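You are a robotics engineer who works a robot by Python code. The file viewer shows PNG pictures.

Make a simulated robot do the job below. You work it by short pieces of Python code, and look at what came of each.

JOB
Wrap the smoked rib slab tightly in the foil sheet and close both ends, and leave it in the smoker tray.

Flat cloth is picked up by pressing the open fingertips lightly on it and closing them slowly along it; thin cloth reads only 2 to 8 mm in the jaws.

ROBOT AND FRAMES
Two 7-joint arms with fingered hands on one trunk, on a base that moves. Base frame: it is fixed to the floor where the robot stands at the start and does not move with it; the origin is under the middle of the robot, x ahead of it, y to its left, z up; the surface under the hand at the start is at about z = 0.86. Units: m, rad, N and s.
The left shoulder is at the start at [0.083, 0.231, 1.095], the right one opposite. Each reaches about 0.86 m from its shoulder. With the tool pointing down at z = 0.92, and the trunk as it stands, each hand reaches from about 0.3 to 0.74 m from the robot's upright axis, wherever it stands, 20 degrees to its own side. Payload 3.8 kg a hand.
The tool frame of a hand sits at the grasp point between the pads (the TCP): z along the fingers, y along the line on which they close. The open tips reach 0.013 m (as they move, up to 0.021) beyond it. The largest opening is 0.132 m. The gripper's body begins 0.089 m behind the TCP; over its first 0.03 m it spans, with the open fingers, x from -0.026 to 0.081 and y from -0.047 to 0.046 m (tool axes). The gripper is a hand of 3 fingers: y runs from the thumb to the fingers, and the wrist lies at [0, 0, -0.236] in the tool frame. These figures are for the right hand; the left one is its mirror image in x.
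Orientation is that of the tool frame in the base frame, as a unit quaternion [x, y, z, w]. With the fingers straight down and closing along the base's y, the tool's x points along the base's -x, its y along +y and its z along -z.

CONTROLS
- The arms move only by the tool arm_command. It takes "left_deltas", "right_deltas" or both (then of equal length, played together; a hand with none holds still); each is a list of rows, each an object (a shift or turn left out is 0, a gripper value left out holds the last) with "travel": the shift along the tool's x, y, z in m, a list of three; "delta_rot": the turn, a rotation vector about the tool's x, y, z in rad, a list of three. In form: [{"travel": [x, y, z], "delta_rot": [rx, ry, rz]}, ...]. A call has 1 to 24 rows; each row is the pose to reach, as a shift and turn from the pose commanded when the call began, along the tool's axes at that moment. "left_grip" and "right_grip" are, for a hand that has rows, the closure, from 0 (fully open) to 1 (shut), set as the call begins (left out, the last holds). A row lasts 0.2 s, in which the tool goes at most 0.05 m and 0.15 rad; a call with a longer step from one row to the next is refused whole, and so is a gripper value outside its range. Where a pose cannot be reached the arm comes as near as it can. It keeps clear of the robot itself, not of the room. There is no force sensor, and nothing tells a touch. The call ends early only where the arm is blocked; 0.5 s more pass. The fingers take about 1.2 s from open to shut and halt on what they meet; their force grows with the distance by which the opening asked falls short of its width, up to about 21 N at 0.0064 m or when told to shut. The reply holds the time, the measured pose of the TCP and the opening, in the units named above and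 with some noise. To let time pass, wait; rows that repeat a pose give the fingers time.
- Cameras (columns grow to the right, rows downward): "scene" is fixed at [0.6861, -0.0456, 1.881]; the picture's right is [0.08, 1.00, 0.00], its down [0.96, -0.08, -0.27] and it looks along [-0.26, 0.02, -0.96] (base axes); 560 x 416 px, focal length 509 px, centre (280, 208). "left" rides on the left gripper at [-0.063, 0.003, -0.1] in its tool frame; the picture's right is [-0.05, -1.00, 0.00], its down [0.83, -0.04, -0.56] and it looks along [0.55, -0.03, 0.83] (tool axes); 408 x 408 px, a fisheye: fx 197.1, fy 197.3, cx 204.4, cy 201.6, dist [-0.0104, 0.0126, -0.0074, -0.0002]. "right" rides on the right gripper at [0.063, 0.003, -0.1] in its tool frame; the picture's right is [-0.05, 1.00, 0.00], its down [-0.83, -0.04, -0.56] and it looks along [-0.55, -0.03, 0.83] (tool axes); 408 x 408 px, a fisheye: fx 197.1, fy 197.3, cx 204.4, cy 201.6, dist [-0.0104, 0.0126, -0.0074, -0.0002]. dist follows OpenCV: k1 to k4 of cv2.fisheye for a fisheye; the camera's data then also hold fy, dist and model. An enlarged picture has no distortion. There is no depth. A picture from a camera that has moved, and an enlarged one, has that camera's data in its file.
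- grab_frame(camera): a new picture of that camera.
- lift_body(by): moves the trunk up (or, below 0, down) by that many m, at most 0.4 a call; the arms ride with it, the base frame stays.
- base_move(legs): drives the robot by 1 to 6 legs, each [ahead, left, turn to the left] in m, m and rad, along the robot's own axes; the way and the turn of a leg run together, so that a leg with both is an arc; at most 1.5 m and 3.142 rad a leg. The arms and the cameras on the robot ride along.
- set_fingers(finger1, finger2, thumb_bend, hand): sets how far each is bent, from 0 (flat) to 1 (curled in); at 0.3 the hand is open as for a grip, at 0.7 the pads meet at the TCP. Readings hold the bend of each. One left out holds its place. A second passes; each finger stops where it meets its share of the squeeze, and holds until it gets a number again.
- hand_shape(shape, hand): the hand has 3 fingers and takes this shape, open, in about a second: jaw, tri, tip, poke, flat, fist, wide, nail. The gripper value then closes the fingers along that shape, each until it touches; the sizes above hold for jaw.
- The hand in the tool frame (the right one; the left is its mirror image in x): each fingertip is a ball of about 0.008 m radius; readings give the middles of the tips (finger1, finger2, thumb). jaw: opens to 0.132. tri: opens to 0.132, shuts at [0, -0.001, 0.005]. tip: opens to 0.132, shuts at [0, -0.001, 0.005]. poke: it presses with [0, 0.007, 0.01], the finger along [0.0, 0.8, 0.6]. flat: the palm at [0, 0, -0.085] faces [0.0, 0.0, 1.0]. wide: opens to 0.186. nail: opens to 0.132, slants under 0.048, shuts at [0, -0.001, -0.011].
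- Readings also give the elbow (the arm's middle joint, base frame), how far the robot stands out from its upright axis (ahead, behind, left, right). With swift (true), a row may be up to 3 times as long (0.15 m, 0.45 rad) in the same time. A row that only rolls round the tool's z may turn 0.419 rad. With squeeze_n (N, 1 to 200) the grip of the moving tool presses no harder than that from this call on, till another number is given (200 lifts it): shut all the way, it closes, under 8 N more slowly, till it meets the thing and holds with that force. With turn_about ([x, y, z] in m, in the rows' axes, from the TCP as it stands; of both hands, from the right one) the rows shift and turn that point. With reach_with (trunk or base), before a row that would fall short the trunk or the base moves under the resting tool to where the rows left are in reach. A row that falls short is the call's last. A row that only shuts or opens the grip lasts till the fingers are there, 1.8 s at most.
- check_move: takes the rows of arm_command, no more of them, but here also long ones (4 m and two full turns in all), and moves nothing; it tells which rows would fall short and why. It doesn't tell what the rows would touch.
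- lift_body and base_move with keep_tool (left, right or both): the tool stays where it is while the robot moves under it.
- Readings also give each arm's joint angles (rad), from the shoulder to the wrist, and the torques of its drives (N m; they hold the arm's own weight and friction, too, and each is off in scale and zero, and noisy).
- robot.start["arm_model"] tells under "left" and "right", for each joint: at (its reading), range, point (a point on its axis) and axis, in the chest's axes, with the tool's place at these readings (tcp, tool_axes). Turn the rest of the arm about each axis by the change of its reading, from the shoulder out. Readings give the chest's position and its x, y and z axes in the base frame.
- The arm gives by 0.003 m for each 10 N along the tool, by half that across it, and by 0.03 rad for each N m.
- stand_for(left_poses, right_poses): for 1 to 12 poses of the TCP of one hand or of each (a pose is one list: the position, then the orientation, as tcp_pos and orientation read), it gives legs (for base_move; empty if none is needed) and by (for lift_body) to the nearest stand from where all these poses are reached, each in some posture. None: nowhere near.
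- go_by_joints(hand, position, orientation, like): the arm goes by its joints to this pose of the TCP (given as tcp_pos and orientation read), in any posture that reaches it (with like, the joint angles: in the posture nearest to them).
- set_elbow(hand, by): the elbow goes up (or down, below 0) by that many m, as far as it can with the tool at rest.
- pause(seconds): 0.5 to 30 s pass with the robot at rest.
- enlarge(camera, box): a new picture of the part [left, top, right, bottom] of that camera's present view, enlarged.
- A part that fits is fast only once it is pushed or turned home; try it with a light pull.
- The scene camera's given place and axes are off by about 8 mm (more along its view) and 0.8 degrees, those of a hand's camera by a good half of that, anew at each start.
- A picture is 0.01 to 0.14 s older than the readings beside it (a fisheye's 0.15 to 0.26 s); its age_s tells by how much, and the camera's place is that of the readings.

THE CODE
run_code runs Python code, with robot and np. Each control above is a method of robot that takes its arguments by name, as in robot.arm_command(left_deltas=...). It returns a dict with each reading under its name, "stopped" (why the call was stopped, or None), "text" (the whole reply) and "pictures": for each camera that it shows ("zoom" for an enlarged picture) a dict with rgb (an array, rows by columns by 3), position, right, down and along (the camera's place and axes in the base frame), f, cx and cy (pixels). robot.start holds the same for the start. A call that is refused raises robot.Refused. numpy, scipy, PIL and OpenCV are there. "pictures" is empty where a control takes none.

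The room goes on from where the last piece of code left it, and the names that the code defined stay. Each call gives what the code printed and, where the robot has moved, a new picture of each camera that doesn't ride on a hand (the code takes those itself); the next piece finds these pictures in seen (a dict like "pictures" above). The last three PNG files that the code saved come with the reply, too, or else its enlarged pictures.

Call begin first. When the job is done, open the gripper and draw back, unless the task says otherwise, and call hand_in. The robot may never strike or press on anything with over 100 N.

Request:
begin()

```text
The code runs in /workdir/runs/start0.
t: 0.0
left_tcp_pos: [0.4698, 0.2139, 1.132]
left_orientation: [0.0, 1.0, 0.0, 0.0]
left_grip_width: 0.1318
left_shape: jaw
left_bend: [0.3, 0.3, 0.3]
left_fingertips: [[-0.0119, 0.0741, 0.0045], [0.0119, 0.0736, 0.005], [0.0007, -0.0749, 0.0039]]
left_joint angles: [2.726, -0.232, 1.689, 1.602, -2.025, -2.011, 0.654]
left_joint torques: [14.03, 5.54, -5.18, -1.71, -0.04, -0.04, 0.01]
left_elbow: [0.2872, 0.0184, 1.2307]
right_tcp_pos: [0.4426, -0.2239, 1.0613]
right_orientation: [0.0, 1.0, 0.0, 0.0]
right_grip_width: 0.132
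right_shape: jaw
right_bend: [0.3, 0.3, 0.3]
right_fingertips: [[0.0117, 0.0746, 0.0045], [-0.0123, 0.0744, 0.0047], [0.0002, -0.075, 0.0047]]
right_joint angles: [2.007, 1.312, -0.841, 1.873, -1.183, 2.011, 2.726]
right_joint torques: [12.0, 4.58, 7.17, -1.33, -0.04, 0.01, -0.1]
right_elbow: [0.3133, -0.4534, 1.1611]
trunk travel left (down, up): [-0.375, 0.107]
robot x, y, heading: [-0.0025, 0.0016, 0.0]
stands out: [0.556, 0.28, 0.314, 0.528]
chest position: [0.0408, -0.0005, 1.0739]
chest axes: [[0.8929, 0.0, -0.4503], [0.0, 1.0, 0.0], [0.4503, 0.0, 0.8929]]
at 0 s; pictures: scene
```

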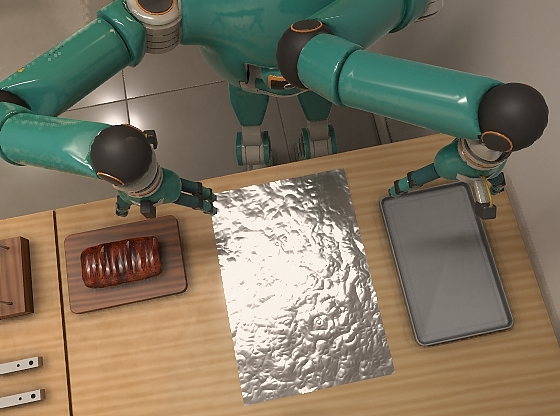

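```python
import numpy as np
from PIL import Image
print(robot.start.keys())
print(robot.start['arm_model'])
p=robot.start['pictures']['scene']
print({k:v for k,v in p.items() if k!='rgb'})
def save(pic,name,s=2):
    im=Image.fromarray(pic['rgb']); im=im.resize((im.width*s,im.height*s),Image.LANCZOS); im.save(name)
r=robot.grab_frame(camera='left'); L=r['pictures']['left']
r=robot.grab_frame(camera='right'); R=r['pictures']['right']
print({k:v for k,v in L.items() if k!='rgb'})
save(p,'s.png');save(L,'l.png');save(R,'r.png')
```

```text
dict_keys(['stopped', 'text', 't', 'left_tcp_pos', 'left_orientation', 'left_grip_width', 'left_shape', 'left_bend', 'left_fingertips', 'left_joint angles', 'left_joint torques', 'left_elbow', 'right_tcp_pos', 'right_orientation', 'right_grip_width', 'right_shape', 'right_bend', 'right_fingertips', 'right_joint angles', 'right_joint torques', 'right_elbow', 'trunk travel left (down, up)', 'robot x, y, heading', 'stands out', 'chest position', 'chest axes', 'pictures', 'arm_model'])
{'left': {'at': [2.72673, -0.23161, 1.68965, 1.60291, -2.02423, -2.0101, 0.6538], 'range': [[-1.15192, 2.96706], [-0.40143, 2.56563], [-2.56563, 2.56563], [0.03491, 2.51327], [-2.86234, 2.86234], [-2.00713, 2.00713], [-3.00197, 3.00197]], 'point': [[0.02, 0.1739, 0.0], [0.0282, 0.2314, 0.0373], [0.0618, 0.162, 0.0957], [0.1495, 0.0207, 0.2512], [0.1886, 0.0685, 0.3294], [0.2493, 0.2139, 0.4564], [0.2741, 0.2139, 0.4073]], 'axis': [[0.0, -0.9553, -0.2955], [-0.9151, -0.1191, 0.3851], [-0.3475, 0.7174, -0.6039], [-0.8845, -0.0369, 0.4651], [-0.3, -0.7184, -0.6276], [0.7087, -0.6083, 0.3575], [-0.4503, 0.0, 0.8929]], 'slides': [False, False, False, False, False, False, False], 'tcp': [0.3558, 0.2139, 0.2454], 'tool_axes': [[-0.8929, 0.0001, -0.4503], [0.0001, 1.0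, 0.0], [0.4503, 0.0, -0.8929]]}, 'right': {'at': [2.00765, 1.31231, -0.84177, 1.87344, -1.18403, 2.00992, 2.7262], 'range': [[-1.15192, 2.96706], [-0.40143, 2.56563], [-2.56563, 2.56563], [0.03491, 2.51327], [-2.86234, 2.86234], [-2.00713, 2.00713], [-3.00197, 3.00197]], 'point': [[0.02, -0.1739, 0.0], [0.0385, -0.2343, 0.0277], [0.0849, -0.3063, 0.0727], [0.2019, -0.4554, 0.1988], [0.2308, -0.392, 0.27], [0.2582, -0.2245, 0.3802], [0.2829, -0.2244, 0.3311]], 'axis': [[0.0, -0.9553, 0.2955], [0.4231, -0.2678, -0.8656], [0.4801, -0.744, 0.4648], [-0.8275, -0.2081, 0.5215], [0.135, 0.8278, 0.5445], [-0.8169, 0.404, -0.4117], [0.4502, 0.0004, -0.8929]], 'slides': [False, False, False, False, False, False, False], 'tcp': [0.3646, -0.2244, 0.1692], 'tool_axes': [[-0.8929, 0.0006, -0.4502], [0.0003, 1.0, 0.0006], [0.4502, 0.0004, -0.8929]]}}
{'position': array([ 0.6861, -0.0456,  1.881 ]), 'right': array([0.0847, 0.9964, 0.    ]), 'down': array([ 0.9608, -0.0817, -0.265 ]), 'along': array([-0.264 ,  0.0224, -0.9643]), 'f': 508.8, 'cx': 280.0, 'cy': 208.0, 'age_s': 0.022}
{'position': array([0.5326, 0.2181, 1.2345]), 'right': array([ 0.0518, -0.9987, -0.    ]), 'down': array([-0.8304, -0.0432,  0.5555]), 'along': array([-0.5547, -0.0287, -0.8315]), 'f': 197.1, 'cx': 204.4, 'cy': 201.6, 'fy': 197.3, 'dist': array([-0.0104,  0.0126, -0.0074, -0.0002]), 'model': 'fisheye', 'age_s': 0.195}
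at 0 s; pictures: s.png, l.png, r.png
```

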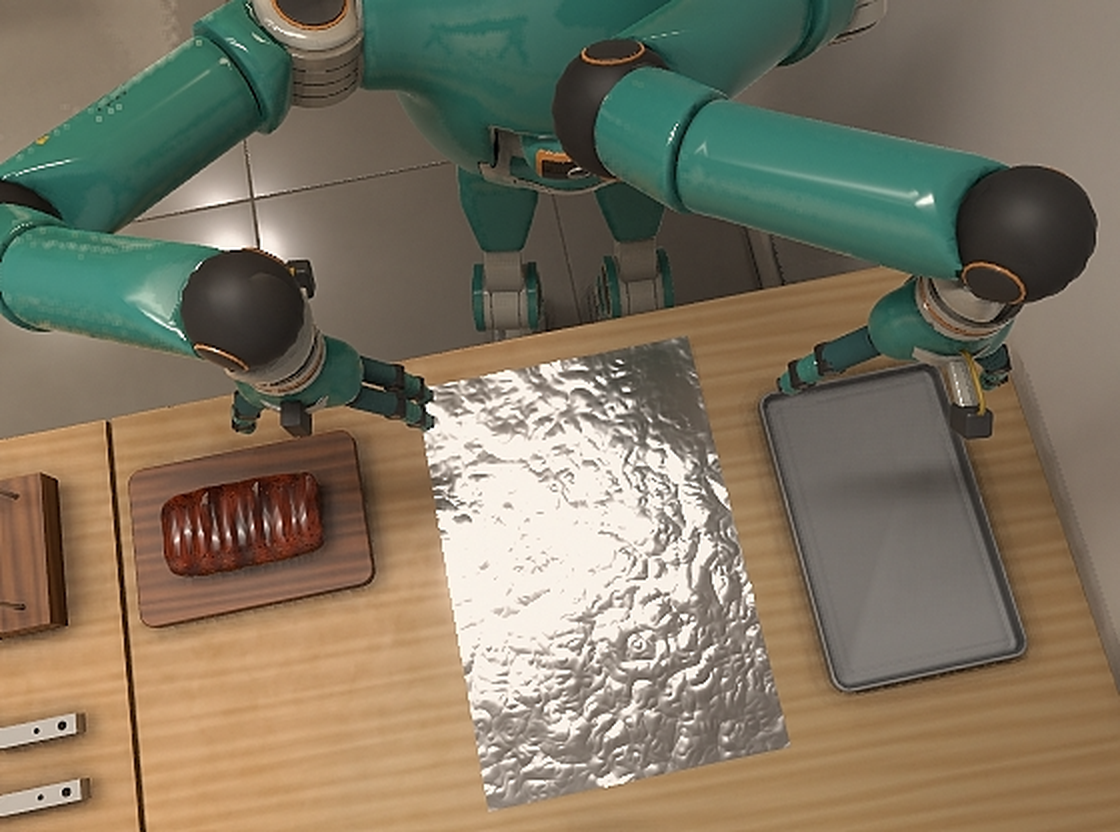

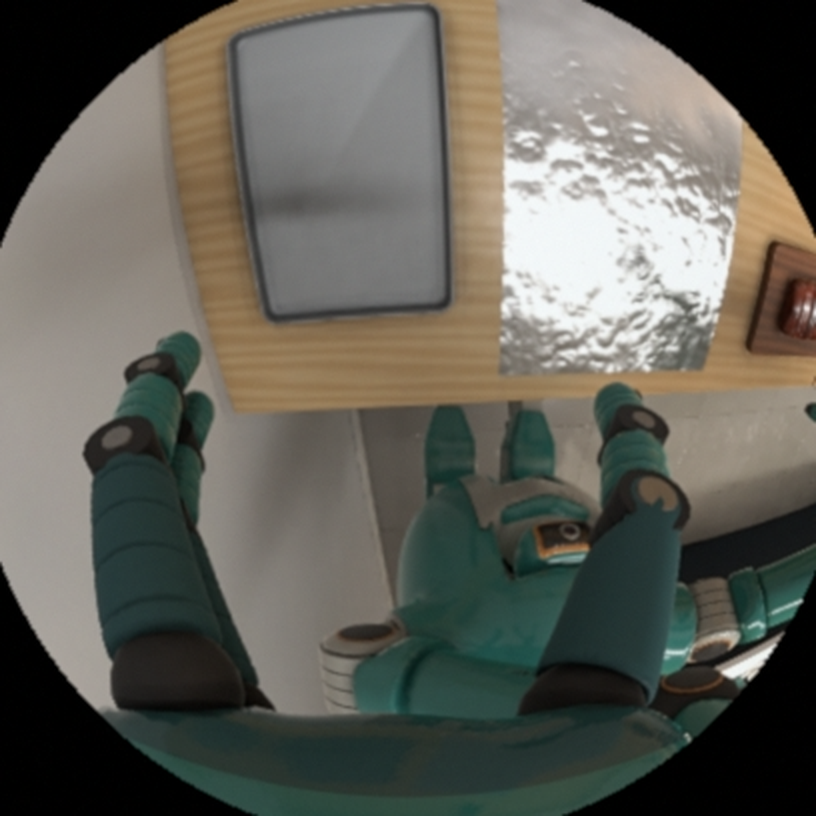

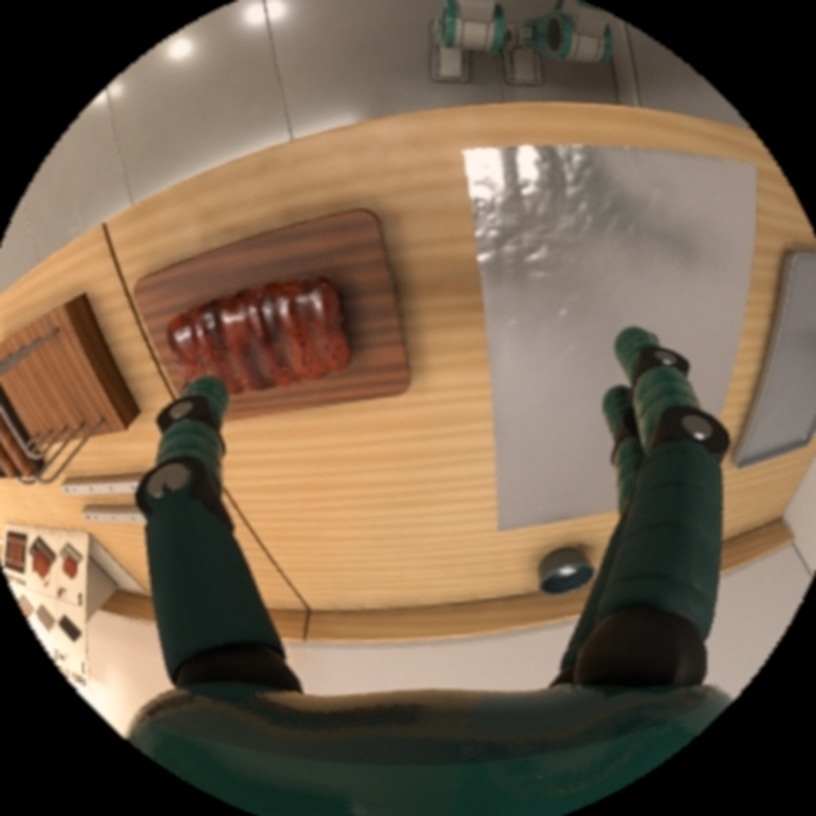

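```python
import cv2
from scipy.spatial.transform import Rotation as Rot
def ray(pic,u,v):
    x=(u-pic['cx'])/pic['f']; y=(v-pic['cy'])/pic.get('fy',pic['f'])
    if pic.get('model')=='fisheye':
        td=np.hypot(x,y); k=pic['dist']; t=td
        for i in range(20):
            t=td/(1+k[0]*t**2+k[1]*t**4+k[2]*t**6+k[3]*t**8)
        s=np.sin(t)/max(td,1e-9); d=np.array([x*s,y*s,np.cos(t)])
    else: d=np.array([x,y,1.])
    w=d[0]*np.array(pic['right'])+d[1]*np.array(pic['down'])+d[2]*np.array(pic['along'])
    return w/np.linalg.norm(w)
def hit(pic,u,v,z=0.86):
    w=ray(pic,u,v); o=np.array(pic['position']); return o+w*(z-o[2])/w[2]
def proj(pic,P):
    P=np.atleast_2d(P)-np.array(pic['position'])
    x=P@np.array(pic['right']); y=P@np.array(pic['down']); z=P@np.array(pic['along'])
    if pic.get('model')=='fisheye':
        r=np.hypot(x,y); t=np.arctan2(r,z); k=pic['dist']
        td=t*(1+k[0]*t**2+k[1]*t**4+k[2]*t**6+k[3]*t**8)
        return np.c_[pic['cx']+pic['f']*td*x/(r+1e-12),pic['cy']+pic['fy']*td*y/(r+1e-12)]
    return np.c_[pic['cx']+pic['f']*x/z,pic['cy']+pic['f']*y/z]
def tri(obs):
    A=np.zeros((3,3));b=np.zeros(3)
    for pic,u,v in obs:
        w=ray(pic,u,v);M=np.eye(3)-np.outer(w,w);A+=M;b+=M@np.array(pic['position'])
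    X=np.linalg.solve(A,b)
    return X,[round(float(np.linalg.norm(np.cross(X-np.array(p['position']),ray(p,u,v)))),4) for p,u,v in obs]
np.set_printoptions(precision=4,suppress=True)
S0=p
for n,(u,v) in dict(f_nr=(424,386),f_nl=(688,337),f_fl=(790,746),f_fr=(490,810),t1=(760,398),t2=(938,362),t3=(1028,655),t4=(836,695),e1=(107,421),e2=(880,267),b1=(130,470),b2=(353,430),b3=(376,583),b4=(143,628)).items():
    print(n,hit(p,u/2,v/2))
for n,(u,v) in dict(r1=(162,497),r2=(318,470),r3=(326,548),r4=(170,578)).items():
    print(n,hit(p,u/2,v/2,0.89))
print(tri([(p,344,168.5),(L,250.5,187),(R,378,83)]))
print(tri([(p,212,193),(L,352.5,185),(R,231.5,75)]))
print(tri([(p,245,405),(R,249.5,265)]))
z=robot.enlarge(camera='right',box=[0,250,90,345])['pictures']['zoom']; save(z,'z1.png',1)
z=robot.enlarge(camera='scene',box=[50,200,200,330])['pictures']['zoom']; save(z,'z2.png',1)
z=robot.enlarge(camera='right',box=[60,90,220,230])['pictures']['zoom']; save(z,'z3.png',1)
```

```text
f_nr [ 0.362  -0.1613  0.86  ]
f_nl [0.3313 0.1211 0.86  ]
f_fl [0.751  0.1694 0.86  ]
f_fr [ 0.7839 -0.12    0.86  ]
t1 [0.4048 0.1881 0.86  ]
t2 [0.3815 0.3808 0.86  ]
t3 [0.6867 0.4134 0.86  ]
t4 [0.7082 0.2205 0.86  ]
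e1 [ 0.3721 -0.4913  0.86  ]
e2 [0.269 0.338 0.86 ]
b1 [ 0.4265 -0.4661  0.86  ]
b2 [ 0.4034 -0.237   0.86  ]
b3 [ 0.5629 -0.219   0.86  ]
b4 [ 0.5874 -0.4491  0.86  ]
r1 [ 0.4642 -0.4215  0.89  ]
r2 [ 0.4499 -0.2673  0.89  ]
r3 [ 0.5285 -0.2613  0.89  ]
r4 [ 0.5448 -0.4123  0.89  ]
(array([0.3308, 0.1121, 0.863 ]), [0.0086, 0.0061, 0.0042])
(array([ 0.3637, -0.1721,  0.8696]), [0.0119, 0.0038, 0.0097])
(array([ 0.7853, -0.1232,  0.8539]), [0.0028, 0.0028])
at 0 s; pictures: z1.png, z2.png, z3.png
```

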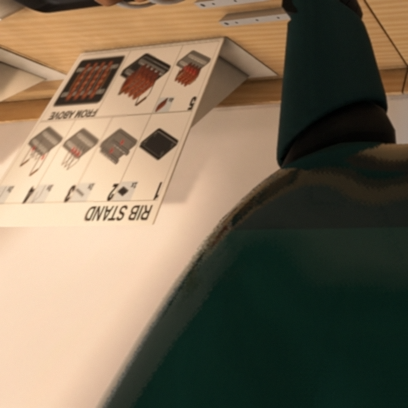

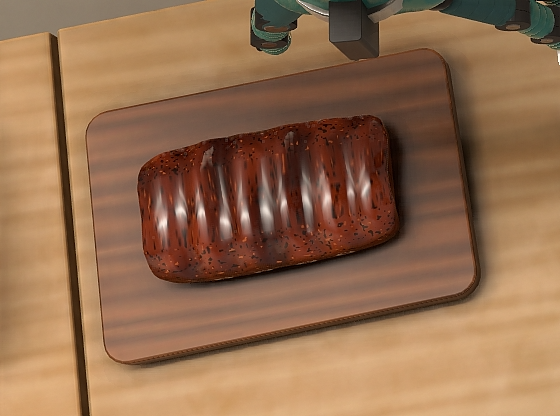

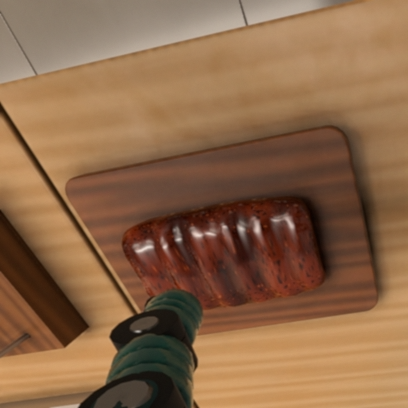

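```python
import time,datetime
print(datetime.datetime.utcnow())
z=robot.enlarge(camera='scene',box=[190,160,420,416])['pictures']['zoom']; save(z,'z1.png',2)
z=robot.enlarge(camera='right',box=[220,60,400,280])['pictures']['zoom']; save(z,'z2.png',2)
z=robot.enlarge(camera='left',box=[230,100,380,210])['pictures']['zoom']; save(z,'z3.png',2)
print({k:v for k,v in z.items() if k!='rgb'})
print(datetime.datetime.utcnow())
```

```text
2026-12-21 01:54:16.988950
{'position': array([0.5326, 0.2181, 1.2345]), 'right': array([ 0.0518, -0.9987, -0.    ]), 'down': array([-0.8304, -0.0432,  0.5555]), 'along': array([-0.5547, -0.0287, -0.8315]), 'f': 307.1, 'cx': -40.4, 'cy': 324.1, 'age_s': 0.195}
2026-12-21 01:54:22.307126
at 0 s; pictures: z1.png, z2.png, z3.png
```

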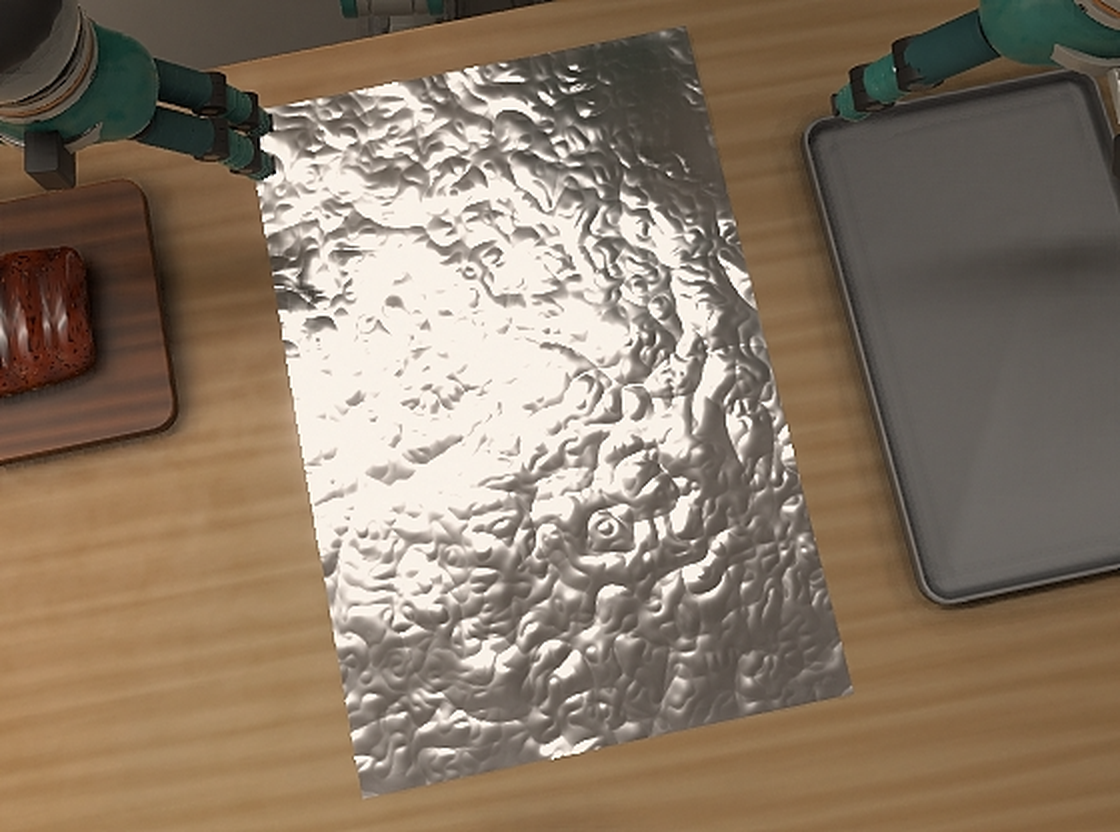

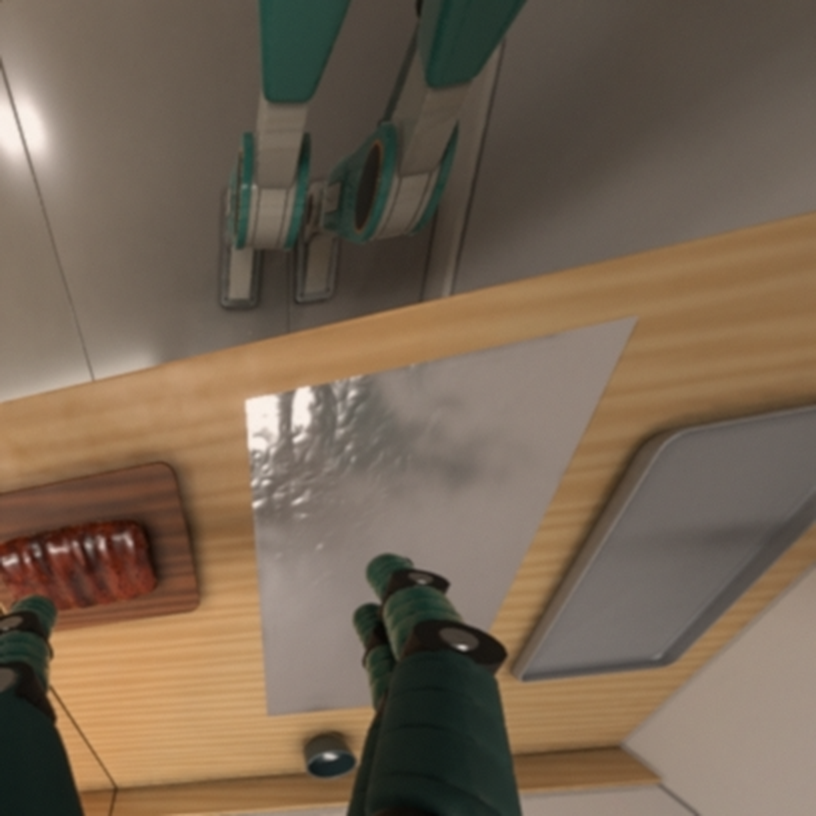

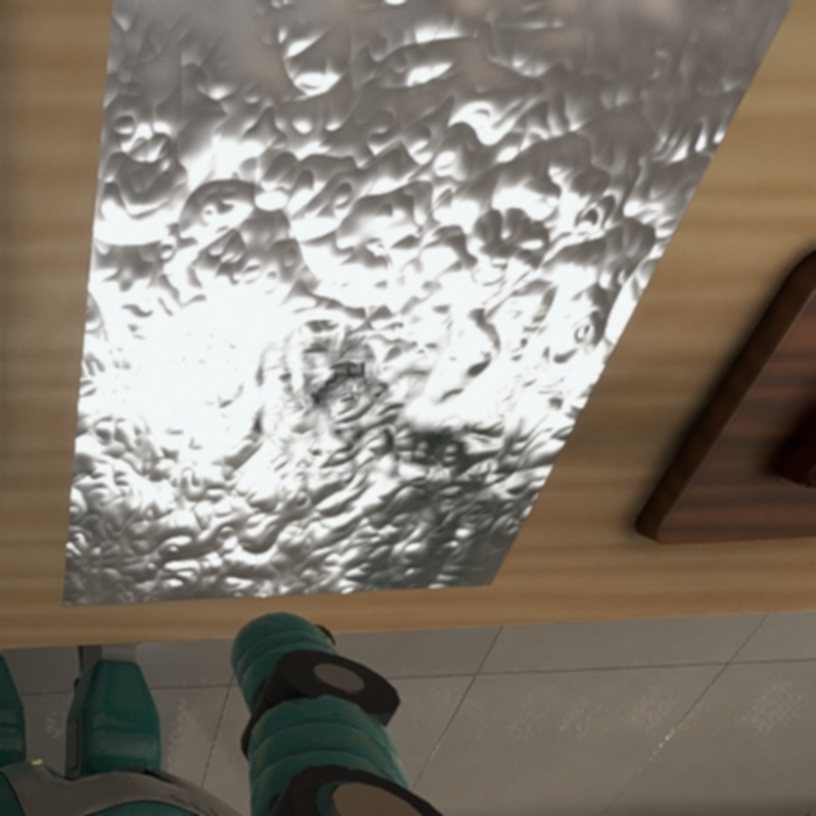

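```python
import json
ST={'r':robot.start}
CMD={}
def upd(r):
    ST['r']=r; return r
def meas(h):
    r=ST['r']; return np.array(r[h+'_tcp_pos'],float),Rot.from_quat(r[h+'_orientation'])
def sync(h=None):
    for k in ([h] if h else ['left','right']): CMD[k]=meas(k)
sync()
def show(r=None):
    r=r or ST['r']
    print('t',r['t'],'stopped',r['stopped'])
    for h in ['left','right']:
        P,Q=meas(h)
        print(h,P,'err',(P-CMD[h][0]),'z',Q.apply([0,0,1]),'y',Q.apply([0,1,0]),'w',r[h+'_grip_width'],'elb',r[h+'_elbow'])
    print('base',r['robot x, y, heading'],'out',r['stands out'],'chest',r['chest position'])
def ori(zdir,ydir):
    z=np.array(zdir,float);z/=np.linalg.norm(z);y=np.array(ydir,float);y-=z*(y@z);y/=np.linalg.norm(y)
    return Rot.from_matrix(np.c_[np.cross(y,z),y,z])
def interp(start,wps,step,rstep,n=None):
    out=[];P0,Q0=start
    for i,(P,Q) in enumerate(wps):
        P=np.array(P,float);Q=Q0 if Q is None else Q
        rv=(Q0.inv()*Q).as_rotvec()
        k=n[i] if n else max(1,int(np.ceil(max(np.linalg.norm(P-P0)/step,np.linalg.norm(rv)/rstep)-1e-6)))
        for j in range(1,k+1): out.append((P0+(P-P0)*j/k,Q0*Rot.from_rotvec(rv*j/k)))
        P0,Q0=P,Q
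    return out
def counts(start,wps,step,rstep):
    P0,Q0=start;n=[]
    for P,Q in wps:
        P=np.array(P,float);Q=Q0 if Q is None else Q
        n.append(max(1,int(np.ceil(max(np.linalg.norm(P-P0)/step,(Q0.inv()*Q).magnitude()/rstep)-1e-6))));P0,Q0=P,Q
    return n
def rows(start,poses):
    P0,Q0=start
    return [{'travel':[float(a) for a in Q0.inv().apply(P-P0)],'delta_rot':[float(a) for a in (Q0.inv()*Q).as_rotvec()]} for P,Q in poses]
def move(left=None,right=None,step=0.03,rstep=0.12,lg=None,rg=None,verbose=False,**kw):
    W={h:w for h,w in (('left',left),('right',right)) if w is not None}
    n=np.max([counts(CMD[h],w,step,rstep) for h,w in W.items()],axis=0).tolist()
    T={h:interp(CMD[h],w,step,rstep,n) for h,w in W.items()}
    N=sum(n)
    for i in range(0,N,24):
        a=dict(kw)
        for h in W:
            a[h+'_deltas']=rows(CMD[h],T[h][i:i+24])
            g=lg if h=='left' else rg
            if g is not None: a[h+'_grip']=float(g)
        r=upd(robot.arm_command(**a))
        if verbose: print(r['text'])
        if r['stopped']:
            print('STOPPED',r['stopped']); 
            for h in W: sync(h)
            return r
        for h in W: CMD[h]=T[h][i:i+24][-1]
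    return r
def check(left=None,right=None):
    a={}
    for h,w in (('left',left),('right',right)):
        if w is not None: a[h+'_deltas']=rows(CMD[h],[(np.array(P,float),Q) for P,Q in w])
    r=robot.check_move(**a); return r['text']
def grab(c):
    return upd(robot.grab_frame(camera=c))['pictures'][c]
def zoom(c,box,name=None,s=2):
    z=robot.enlarge(camera=c,box=[int(b) for b in box])['pictures']['zoom']
    if name: save(z,name,s)
    return z
print(hit(L,116,206),hit(L,82,25),hit(R,396,261),hit(R,283,277),hit(R,154,304))
print(hit(p,505,170),hit(p,560,345))
print(hit(L,116,206),hit(L,400,194),hit(R,53,112),hit(R,372,63))
```

```text
[0.2582 0.4249 0.86  ] [0.6892 0.4687 0.86  ] [0.9361 0.5915 0.86  ] [ 0.8535 -0.0182  0.86  ] [ 0.9944 -0.4263  0.86  ]
[0.3636 0.4615 0.86  ] [0.7268 0.4954 0.86  ]
[0.2582 0.4249 0.86  ] [ 0.3489 -0.4639  0.86  ] [ 0.3716 -0.4962  0.86  ] [0.2942 0.0893 0.86  ]
at 0 s; pictures: none, as the robot has not moved
```

```python
t0=time.time()
r=upd(robot.base_move(legs=[[0.02,-0.15,0.0],[0,0,0.12]])); sync(); show(); print(r['text']); print(time.time()-t0)
```

```text
t 2.7 stopped None
left [0.4595 0.1174 1.1341] err [0. 0. 0.] z [ 0.  0. -1.] y [-0.1218  0.9926  0.    ] w 0.1318 elb [0.3032, -0.0957, 1.2312]
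right [ 0.4864 -0.319   1.0609] err [0. 0. 0.] z [-0.002  -0.0001 -1.    ] y [-0.1198  0.9928  0.0001] w 0.132 elb [0.3823, -0.5657, 1.1609]
base [0.021, -0.1537, 0.129] out [0.556, 0.28, 0.314, 0.529] chest [0.061, -0.1461, 1.0735]
t: 2.7
left_tcp_pos: [0.4595, 0.1174, 1.1341]
left_orientation: [-0.061, 0.998, 0.0, 0.0]
left_grip_width: 0.1318
left_shape: jaw
left_bend: [0.3, 0.3, 0.3]
left_fingertips: [[-0.0119, 0.0741, 0.0045], [0.0119, 0.0736, 0.005], [0.0007, -0.0749, 0.0039]]
left_joint angles: [2.726, -0.232, 1.689, 1.604, -2.025, -2.011, 0.654]
left_joint torques: [13.72, 5.21, -5.38, -2.06, -0.08, -0.03, 0.01]
left_elbow: [0.3032, -0.0957, 1.2312]
right_tcp_pos: [0.4864, -0.319, 1.0609]
right_orientation: [-0.06, 0.998, 0.0, -0.001]
right_grip_width: 0.132
right_shape: jaw
right_bend: [0.3, 0.3, 0.3]
right_fingertips: [[0.0117, 0.0746, 0.0045], [-0.0123, 0.0744, 0.0047], [0.0002, -0.075, 0.0047]]
right_joint angles: [2.009, 1.312, -0.841, 1.873, -1.183, 2.011, 2.726]
right_joint torques: [11.54, 5.0, 7.51, -1.2, -0.02, -0.04, -0.14]
right_elbow: [0.3823, -0.5657, 1.1609]
trunk travel left (down, up): [-0.375, 0.107]
robot x, y, heading: [0.021, -0.1537, 0.129]
stands out: [0.556, 0.28, 0.314, 0.529]
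chest position: [0.061, -0.1461, 1.0735]
chest axes: [[0.8863, 0.1087, -0.4502], [-0.1215, 0.9926, 0.0004], [0.4469, 0.0544, 0.8929]]
2.2709028720855713
at 3 s; pictures: scene
```

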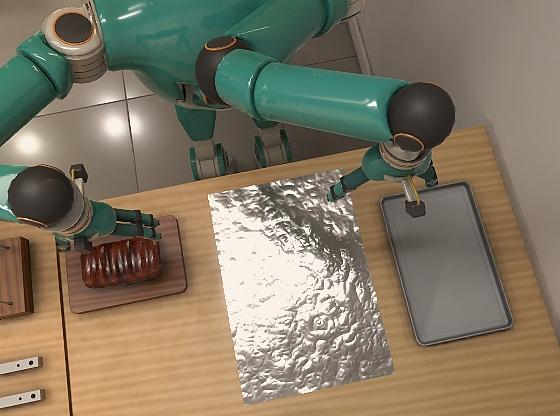

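```python
TH=np.radians(6.3)
U=np.array([np.cos(TH),np.sin(TH),0]);V=np.array([-np.sin(TH),np.cos(TH),0]);Z=np.array([0,0,1.])
def W(u,v,z): return u*U+v*V+z*Z
def F(P): P=np.array(P); return np.stack([P@U,P@V,P@Z],-1)
R1=grab('right');L1=grab('left')
Qr=ori(-Z,-U)
print(check(right=[(W(0.46,-0.39,1.0),Qr),(W(0.46,-0.39,0.885),Qr),(W(0.52,-0.06,0.885),Qr)]))
move(right=[(W(0.46,-0.39,1.0),Qr)]);show()
R2=grab('right');print(ST['r']['right_joint angles'])
save(R1,'a.png');save(R2,'b.png');save(L1,'c.png')
```

```text
every row is in reach
right fingertips at the last pose, as now bent (base frame): [[0.452, -0.023, 0.88], [0.449, 0.001, 0.88], [0.598, 0.005, 0.882]]
t 6.0 stopped None
left [0.4613 0.1192 1.1323] err [ 0.0018  0.0018 -0.0018] z [ 0.  0. -1.] y [-0.1218  0.9926  0.    ] w 0.1318 elb [0.3009, -0.0984, 1.2317]
right [ 0.5015 -0.3376  1.    ] err [ 0.0015 -0.0004  0.    ] z [ 0.  0. -1.] y [-0.9933 -0.1158  0.    ] w 0.132 elb [0.3627, -0.59, 1.1572]
base [0.021, -0.1537, 0.129] out [0.557, 0.28, 0.314, 0.546] chest [0.0594, -0.1452, 1.0775]
Traceback (most recent call last):
  File "code6", line 10, in <module>
    R2=grab('right');print(ST['r']['right_joint angles'])
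                           ~~~~~~~^^^^^^^^^^^^^^^^^^^^^^
KeyError: 'right_joint angles'
at 6 s; pictures: scene
```

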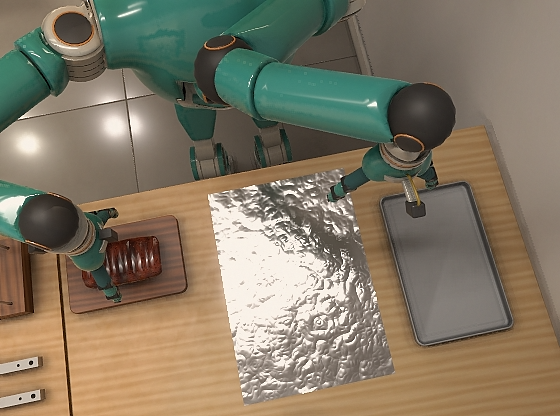

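```python
def grab(c):
    return robot.grab_frame(camera=c)['pictures'][c]
def wait(s=0.5): return upd(robot.pause(seconds=s))
wait()
R2=grab('right');print(ST['r']['right_joint angles'])
save(R1,'a.png');save(R2,'b.png');save(L1,'c.png')
```

```text
[1.936, 1.414, -1.0, 1.948, -1.258, 1.817, 1.058]
at 6 s; pictures: scene, a.png, b.png, c.png
```

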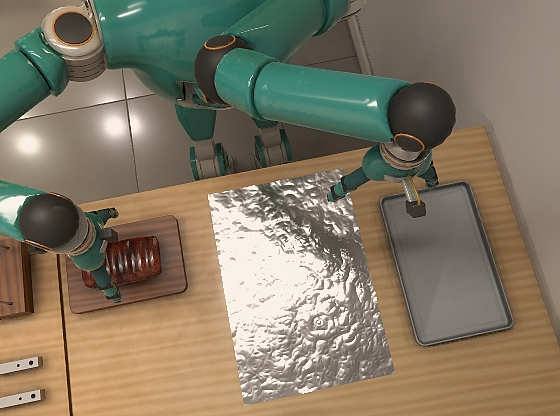

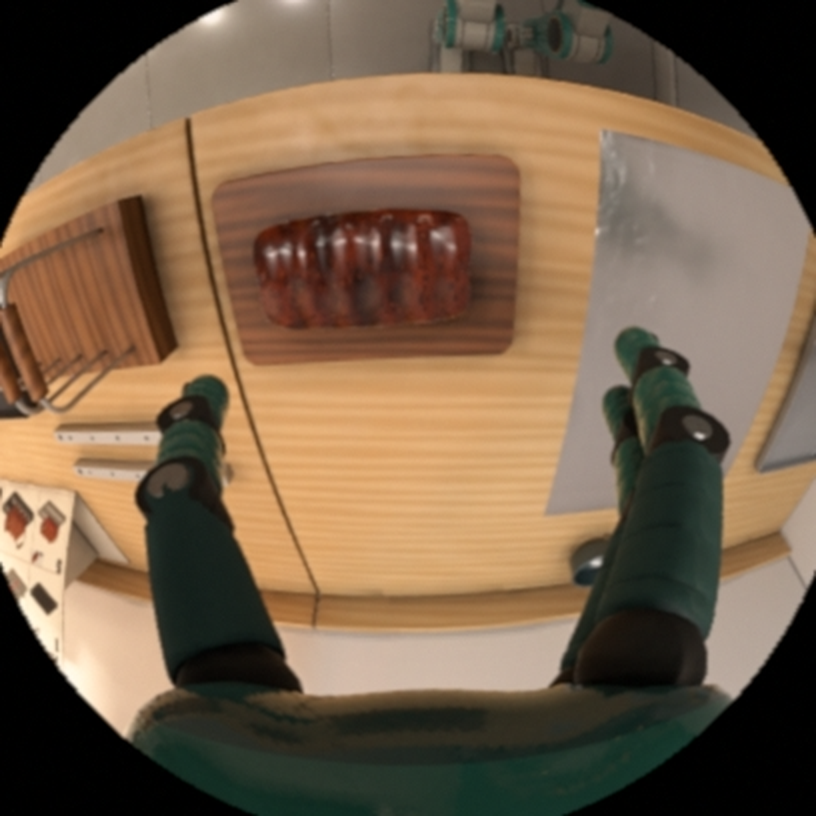

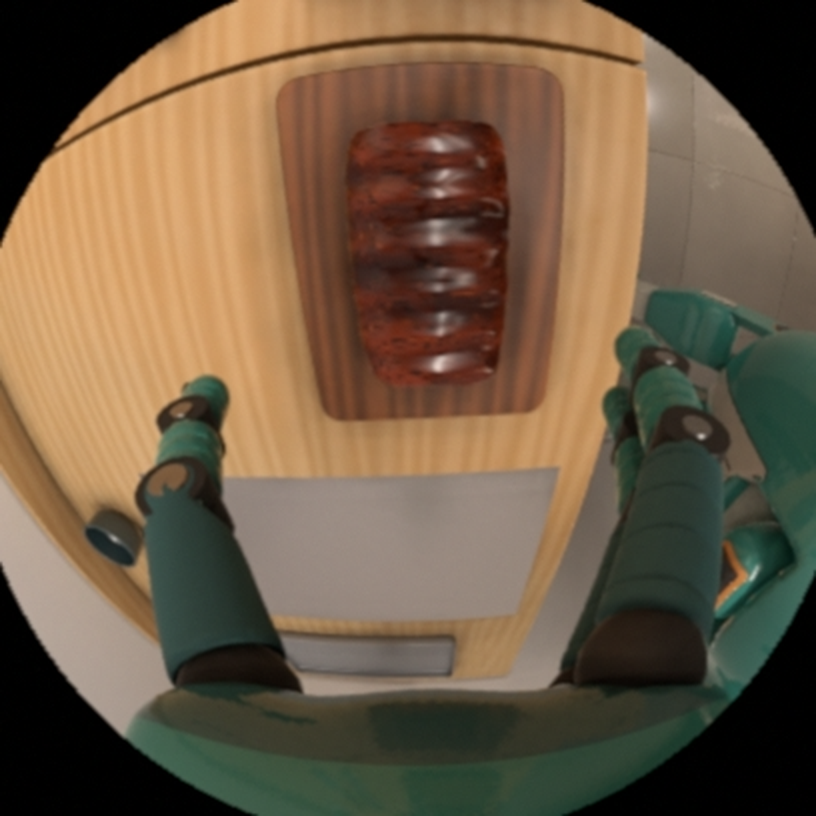

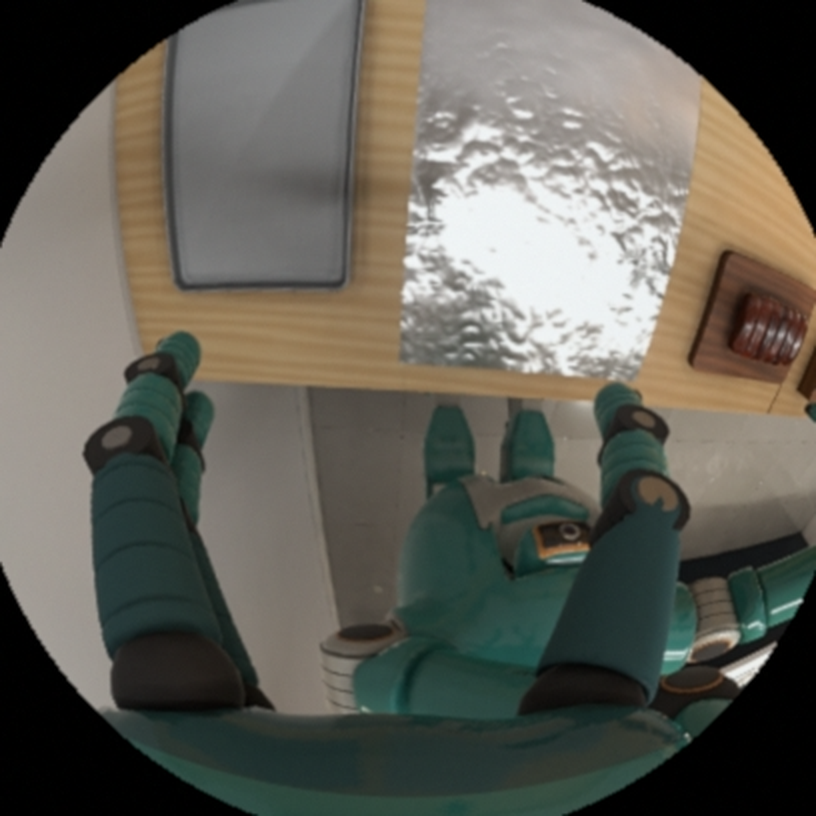

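```python
from PIL import ImageDraw
def ortho(pic,z,ur,vr,res=0.001,grid=0.05,name=None):
    # rows: u growing downward (like scene), cols: v growing right
    us=np.arange(ur[0],ur[1],res);vs=np.arange(vr[0],vr[1],res)
    uu,vv=np.meshgrid(us,vs,indexing='ij')
    P=uu.reshape(-1,1)*U+vv.reshape(-1,1)*V+z*Z
    q=proj(pic,P).astype(np.float32)-0.5*0
    im=cv2.remap(pic['rgb'],q[:,0].reshape(uu.shape)-0.5,q[:,1].reshape(uu.shape)-0.5,cv2.INTER_CUBIC)
    im=Image.fromarray(im);d=ImageDraw.Draw(im,'RGBA')
    if grid:
        for u in np.arange(np.ceil(ur[0]/grid)*grid,ur[1],grid):
            y=(u-ur[0])/res; d.line([0,y,im.width,y],fill=(0,255,255,70)); d.text((2,y),'%.2f'%u,fill=(0,0,255))
        for v in np.arange(np.ceil(vr[0]/grid)*grid,vr[1],grid):
            x=(v-vr[0])/res; d.line([x,0,x,im.height],fill=(0,255,255,70)); d.text((x,2),'%.2f'%v,fill=(0,0,255))
    if name: im.save(name)
    return im
def cat(ims,name,axis=1):
    ims=[Image.fromarray(i['rgb']) if isinstance(i,dict) else i for i in ims]
    if axis==1:
        o=Image.new('RGB',(sum(i.width for i in ims),max(i.height for i in ims)));x=0
        for i in ims:o.paste(i,(x,0));x+=i.width
    else:
        o=Image.new('RGB',(max(i.width for i in ims),sum(i.height for i in ims)));y=0
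        for i in ims:o.paste(i,(0,y));y+=i.height
    o.save(name);return o
print(tri([(R,231.5,75),(R1,300.5,65),(R2,279.5,233),(L1,320,189.5),(L,352.5,185)]))
print(tri([(R,378,83),(L1,200,180.5),(L,250.5,187),(R2,258.5,305.5)]))
print(tri([(R,249.5,265),(R1,273.5,257.5)]))
print(tri([(R,53,112),(R1,94,59.5),(R2,320.5,31)]))
cat([ortho(x,0.86,(0.28,0.82),(-0.55,0.12),0.001) for x in (S0,R1)],'a.png')
cat([ortho(x,0.86,(0.28,0.82),(-0.55,0.12),0.001) for x in (L1,R2)],'b.png')
cat([ortho(x,0.895,(0.36,0.56),(-0.52,-0.26),0.0005,0.02) for x in (S0,R1,R2)],'c.png')
```

```text
(array([ 0.3626, -0.1836,  0.865 ]), [0.0025, 0.0026, 0.0031, 0.0027, 0.0039])
(array([0.3264, 0.1045, 0.8596]), [0.0053, 0.002, 0.0004, 0.0067])
(array([ 0.7791, -0.1275,  0.8597]), [0.0001, 0.0001])
(array([ 0.3697, -0.5003,  0.8617]), [0.0045, 0.0012, 0.0055])
at 6 s; pictures: a.png, b.png, c.png
```

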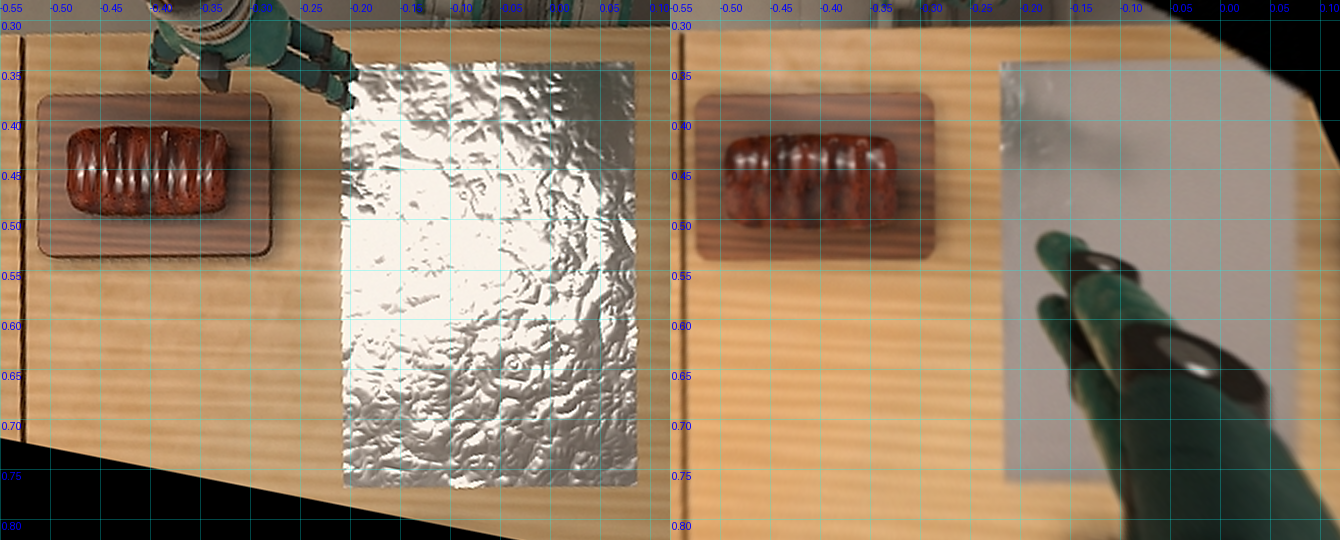

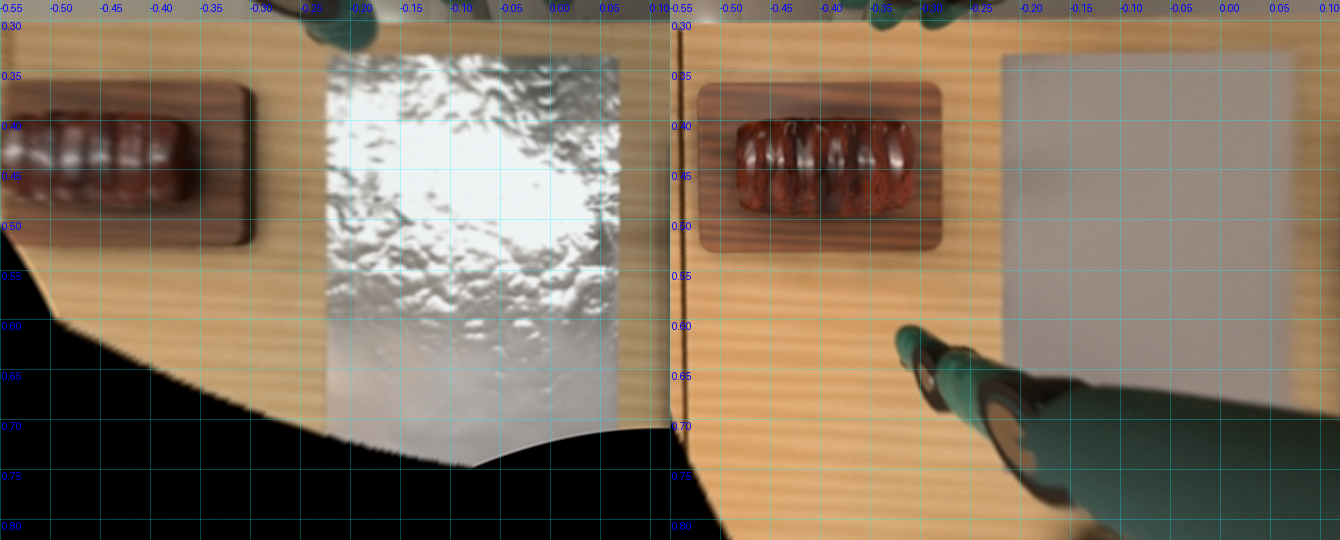

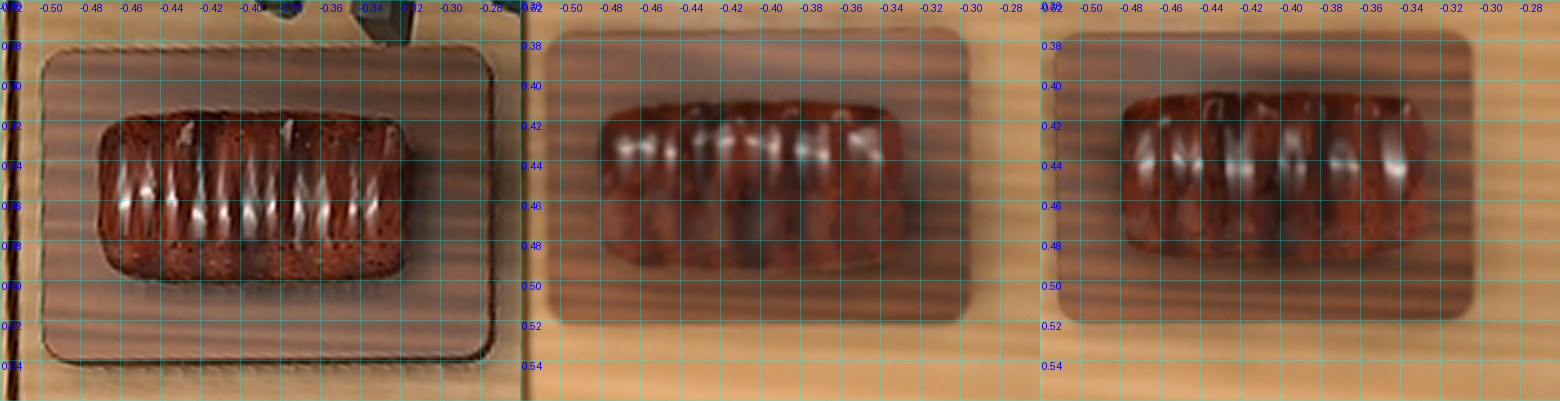

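```python
def grip(h,g,n=1,**kw):
    a={h+'_deltas':[{'travel':[0,0,0],'delta_rot':[0,0,0]}]*n,h+'_grip':float(g)};a.update(kw)
    return upd(robot.arm_command(**a))
def fixscene(pic):
    q=dict(pic);q['position']=np.array(pic['position'])-0.007*U-0.012*V;return q
TAB={}
for g in [0.1,0.2,0.3,0.4,0.5,0.6,0.7,0.8,0.9,1.0]:
    r=grip('right',g); TAB[g]=(r['right_grip_width'],np.array(r['right_fingertips']),r['right_bend'])
    print(g,r['t'],r['right_grip_width'],r['right_fingertips'],r['right_bend'])
a=grab('right')
grip('right',0)
save(a,'a.png')
```

```text
0.1 7.8 0.1147 [[0.0115, 0.0663, 0.0069], [-0.0122, 0.0659, 0.0053], [-0.0005, -0.0682, 0.0053]] [0.35, 0.35, 0.36]
0.2 9.3 0.1018 [[0.0123, 0.0599, 0.004], [-0.0126, 0.0593, 0.0047], [0.0006, -0.0624, 0.0047]] [0.38, 0.38, 0.39]
0.3 10.3 0.0916 [[0.0114, 0.0521, 0.0049], [-0.0122, 0.0517, 0.0047], [0.0002, -0.0561, 0.0049]] [0.43, 0.43, 0.42]
0.4 11.6 0.0788 [[0.0124, 0.0462, 0.0041], [-0.0124, 0.0469, 0.0048], [-0.0004, -0.049, 0.0044]] [0.46, 0.46, 0.46]
0.5 12.7 0.0648 [[0.0116, 0.0415, 0.0067], [-0.0116, 0.0407, 0.005], [0.0001, -0.0416, 0.0033]] [0.5, 0.5, 0.51]
0.6 13.8 0.0526 [[0.0116, 0.0337, 0.0052], [-0.0118, 0.034, 0.0053], [-0.0002, -0.0349, 0.0042]] [0.54, 0.54, 0.54]
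0.7 14.9 0.0395 [[0.0118, 0.0262, 0.0043], [-0.0123, 0.0274, 0.0051], [-0.0003, -0.0276, 0.003]] [0.59, 0.59, 0.58]
0.8 16.2 0.0254 [[0.0117, 0.0209, 0.0053], [-0.0117, 0.0215, 0.005], [0.0002, -0.0219, 0.0049]] [0.62, 0.62, 0.63]
0.9 17.5 0.0121 [[0.0118, 0.0152, 0.0063], [-0.012, 0.0138, 0.0041], [0.0002, -0.0154, 0.0043]] [0.66, 0.66, 0.66]
1.0 18.6 0.0001 [[0.0127, 0.0016, 0.0032], [-0.0116, 0.0032, 0.0036], [0.0001, -0.0034, 0.0025]] [0.72, 0.72, 0.71]
at 20 s; pictures: scene, a.png
```

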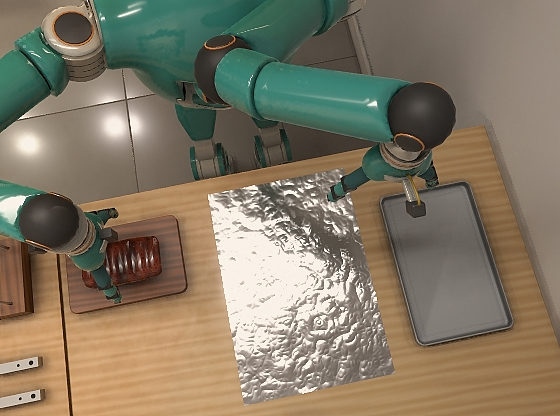

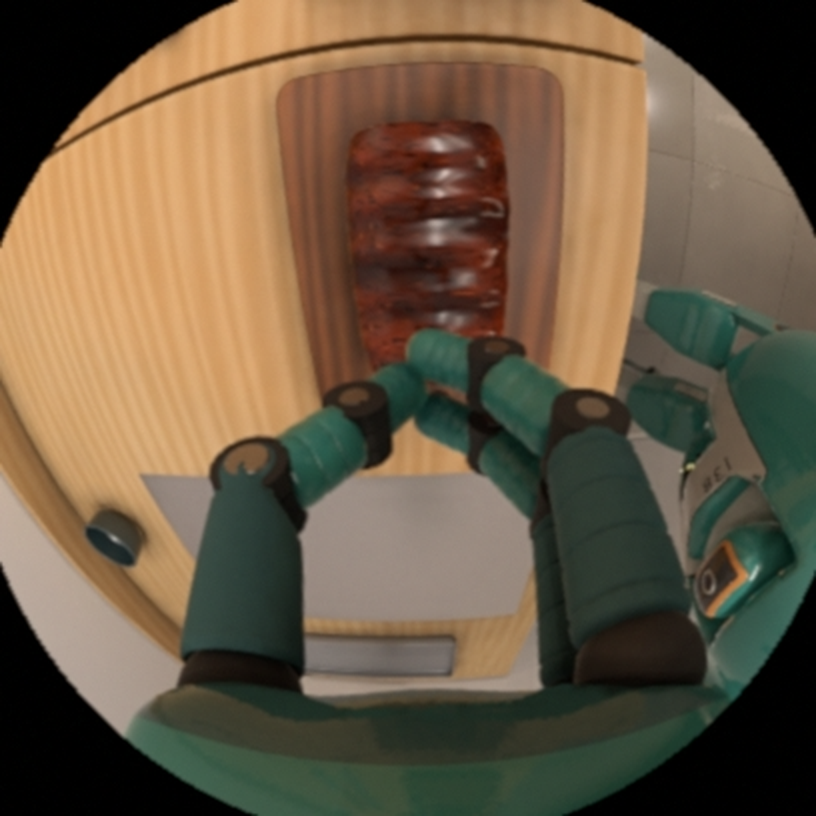

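```python
AM=robot.start['arm_model']
def fk(h,q,r=None):
    m=AM[h];Rm=np.eye(3);t=np.zeros(3);pts=[]
    for i in range(7):
        a=np.array(m['axis'][i]);a=a/np.linalg.norm(a);p0=np.array(m['point'][i])
        pts.append(Rm@p0+t)
        Ri=Rot.from_rotvec(a*(q[i]-m['at'][i])).as_matrix()
        t=Rm@(p0-Ri@p0)+t;Rm=Rm@Ri
    P=Rm@np.array(m['tcp'])+t;A=Rm@np.array(m['tool_axes']).T
    r=r or ST['r'];C=np.array(r['chest axes']).T;c=np.array(r['chest position'])
    return C@P+c,C@A,np.array(pts)@C.T+c
r=wait()
for h in ['left','right']:
    P,A,pts=fk(h,r[h+'_joint angles']);print(h,F(P),F(meas(h)[0]),'\n',F(A.T),'\n',F(pts))
P,A,pts=fk('left',r['right_joint angles']);print(F(P),'\n',F(A.T),'\n',F(pts))
print(F(r['chest position']))
```

```text
left [0.4696 0.0685 1.1325] [0.4713 0.0681 1.1328] 
 [[-1.     -0.0119 -0.0008]
 [-0.012   1.      0.    ]
 [ 0.0008  0.0001 -1.    ]] 
 [[ 0.0588  0.0234  1.0686]
 [ 0.0822  0.0812  1.0982]
 [ 0.1394  0.0122  1.1347]
 [ 0.2897 -0.1279  1.2327]
 [ 0.3595 -0.0789  1.2842]
 [ 0.4694  0.0685  1.3688]
 [ 0.4694  0.0685  1.3138]]
right [ 0.4606 -0.3905  1.0001] [ 0.4613 -0.3905  1.0004] 
 [[ 0.0029 -1.      0.0011]
 [-1.     -0.0029 -0.002 ]
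 [ 0.002  -0.0011 -0.9999]] 
 [[ 0.0631 -0.3244  1.0686]
 [ 0.0926 -0.3849  1.0838]
 [ 0.1471 -0.4627  1.1022]
 [ 0.2959 -0.6266  1.155 ]
 [ 0.3643 -0.5617  1.1871]
 [ 0.4601 -0.3904  1.2364]
 [ 0.4602 -0.3903  1.1814]]
[0.4546 0.0993 1.0001] 
 [[ 0.0213 -0.9998 -0.0012]
 [-0.9998 -0.0212 -0.0018]
 [ 0.0017  0.0013 -1.    ]] 
 [[0.0588 0.0234 1.0686]
 [0.0869 0.0846 1.0839]
 [0.1395 0.1636 1.1022]
 [0.2843 0.3312 1.1551]
 [0.3544 0.2679 1.1871]
 [0.4542 0.0989 1.2364]
 [0.4543 0.099  1.1814]]
[ 0.043  -0.1507  1.0775]
at 20 s; pictures: scene
```

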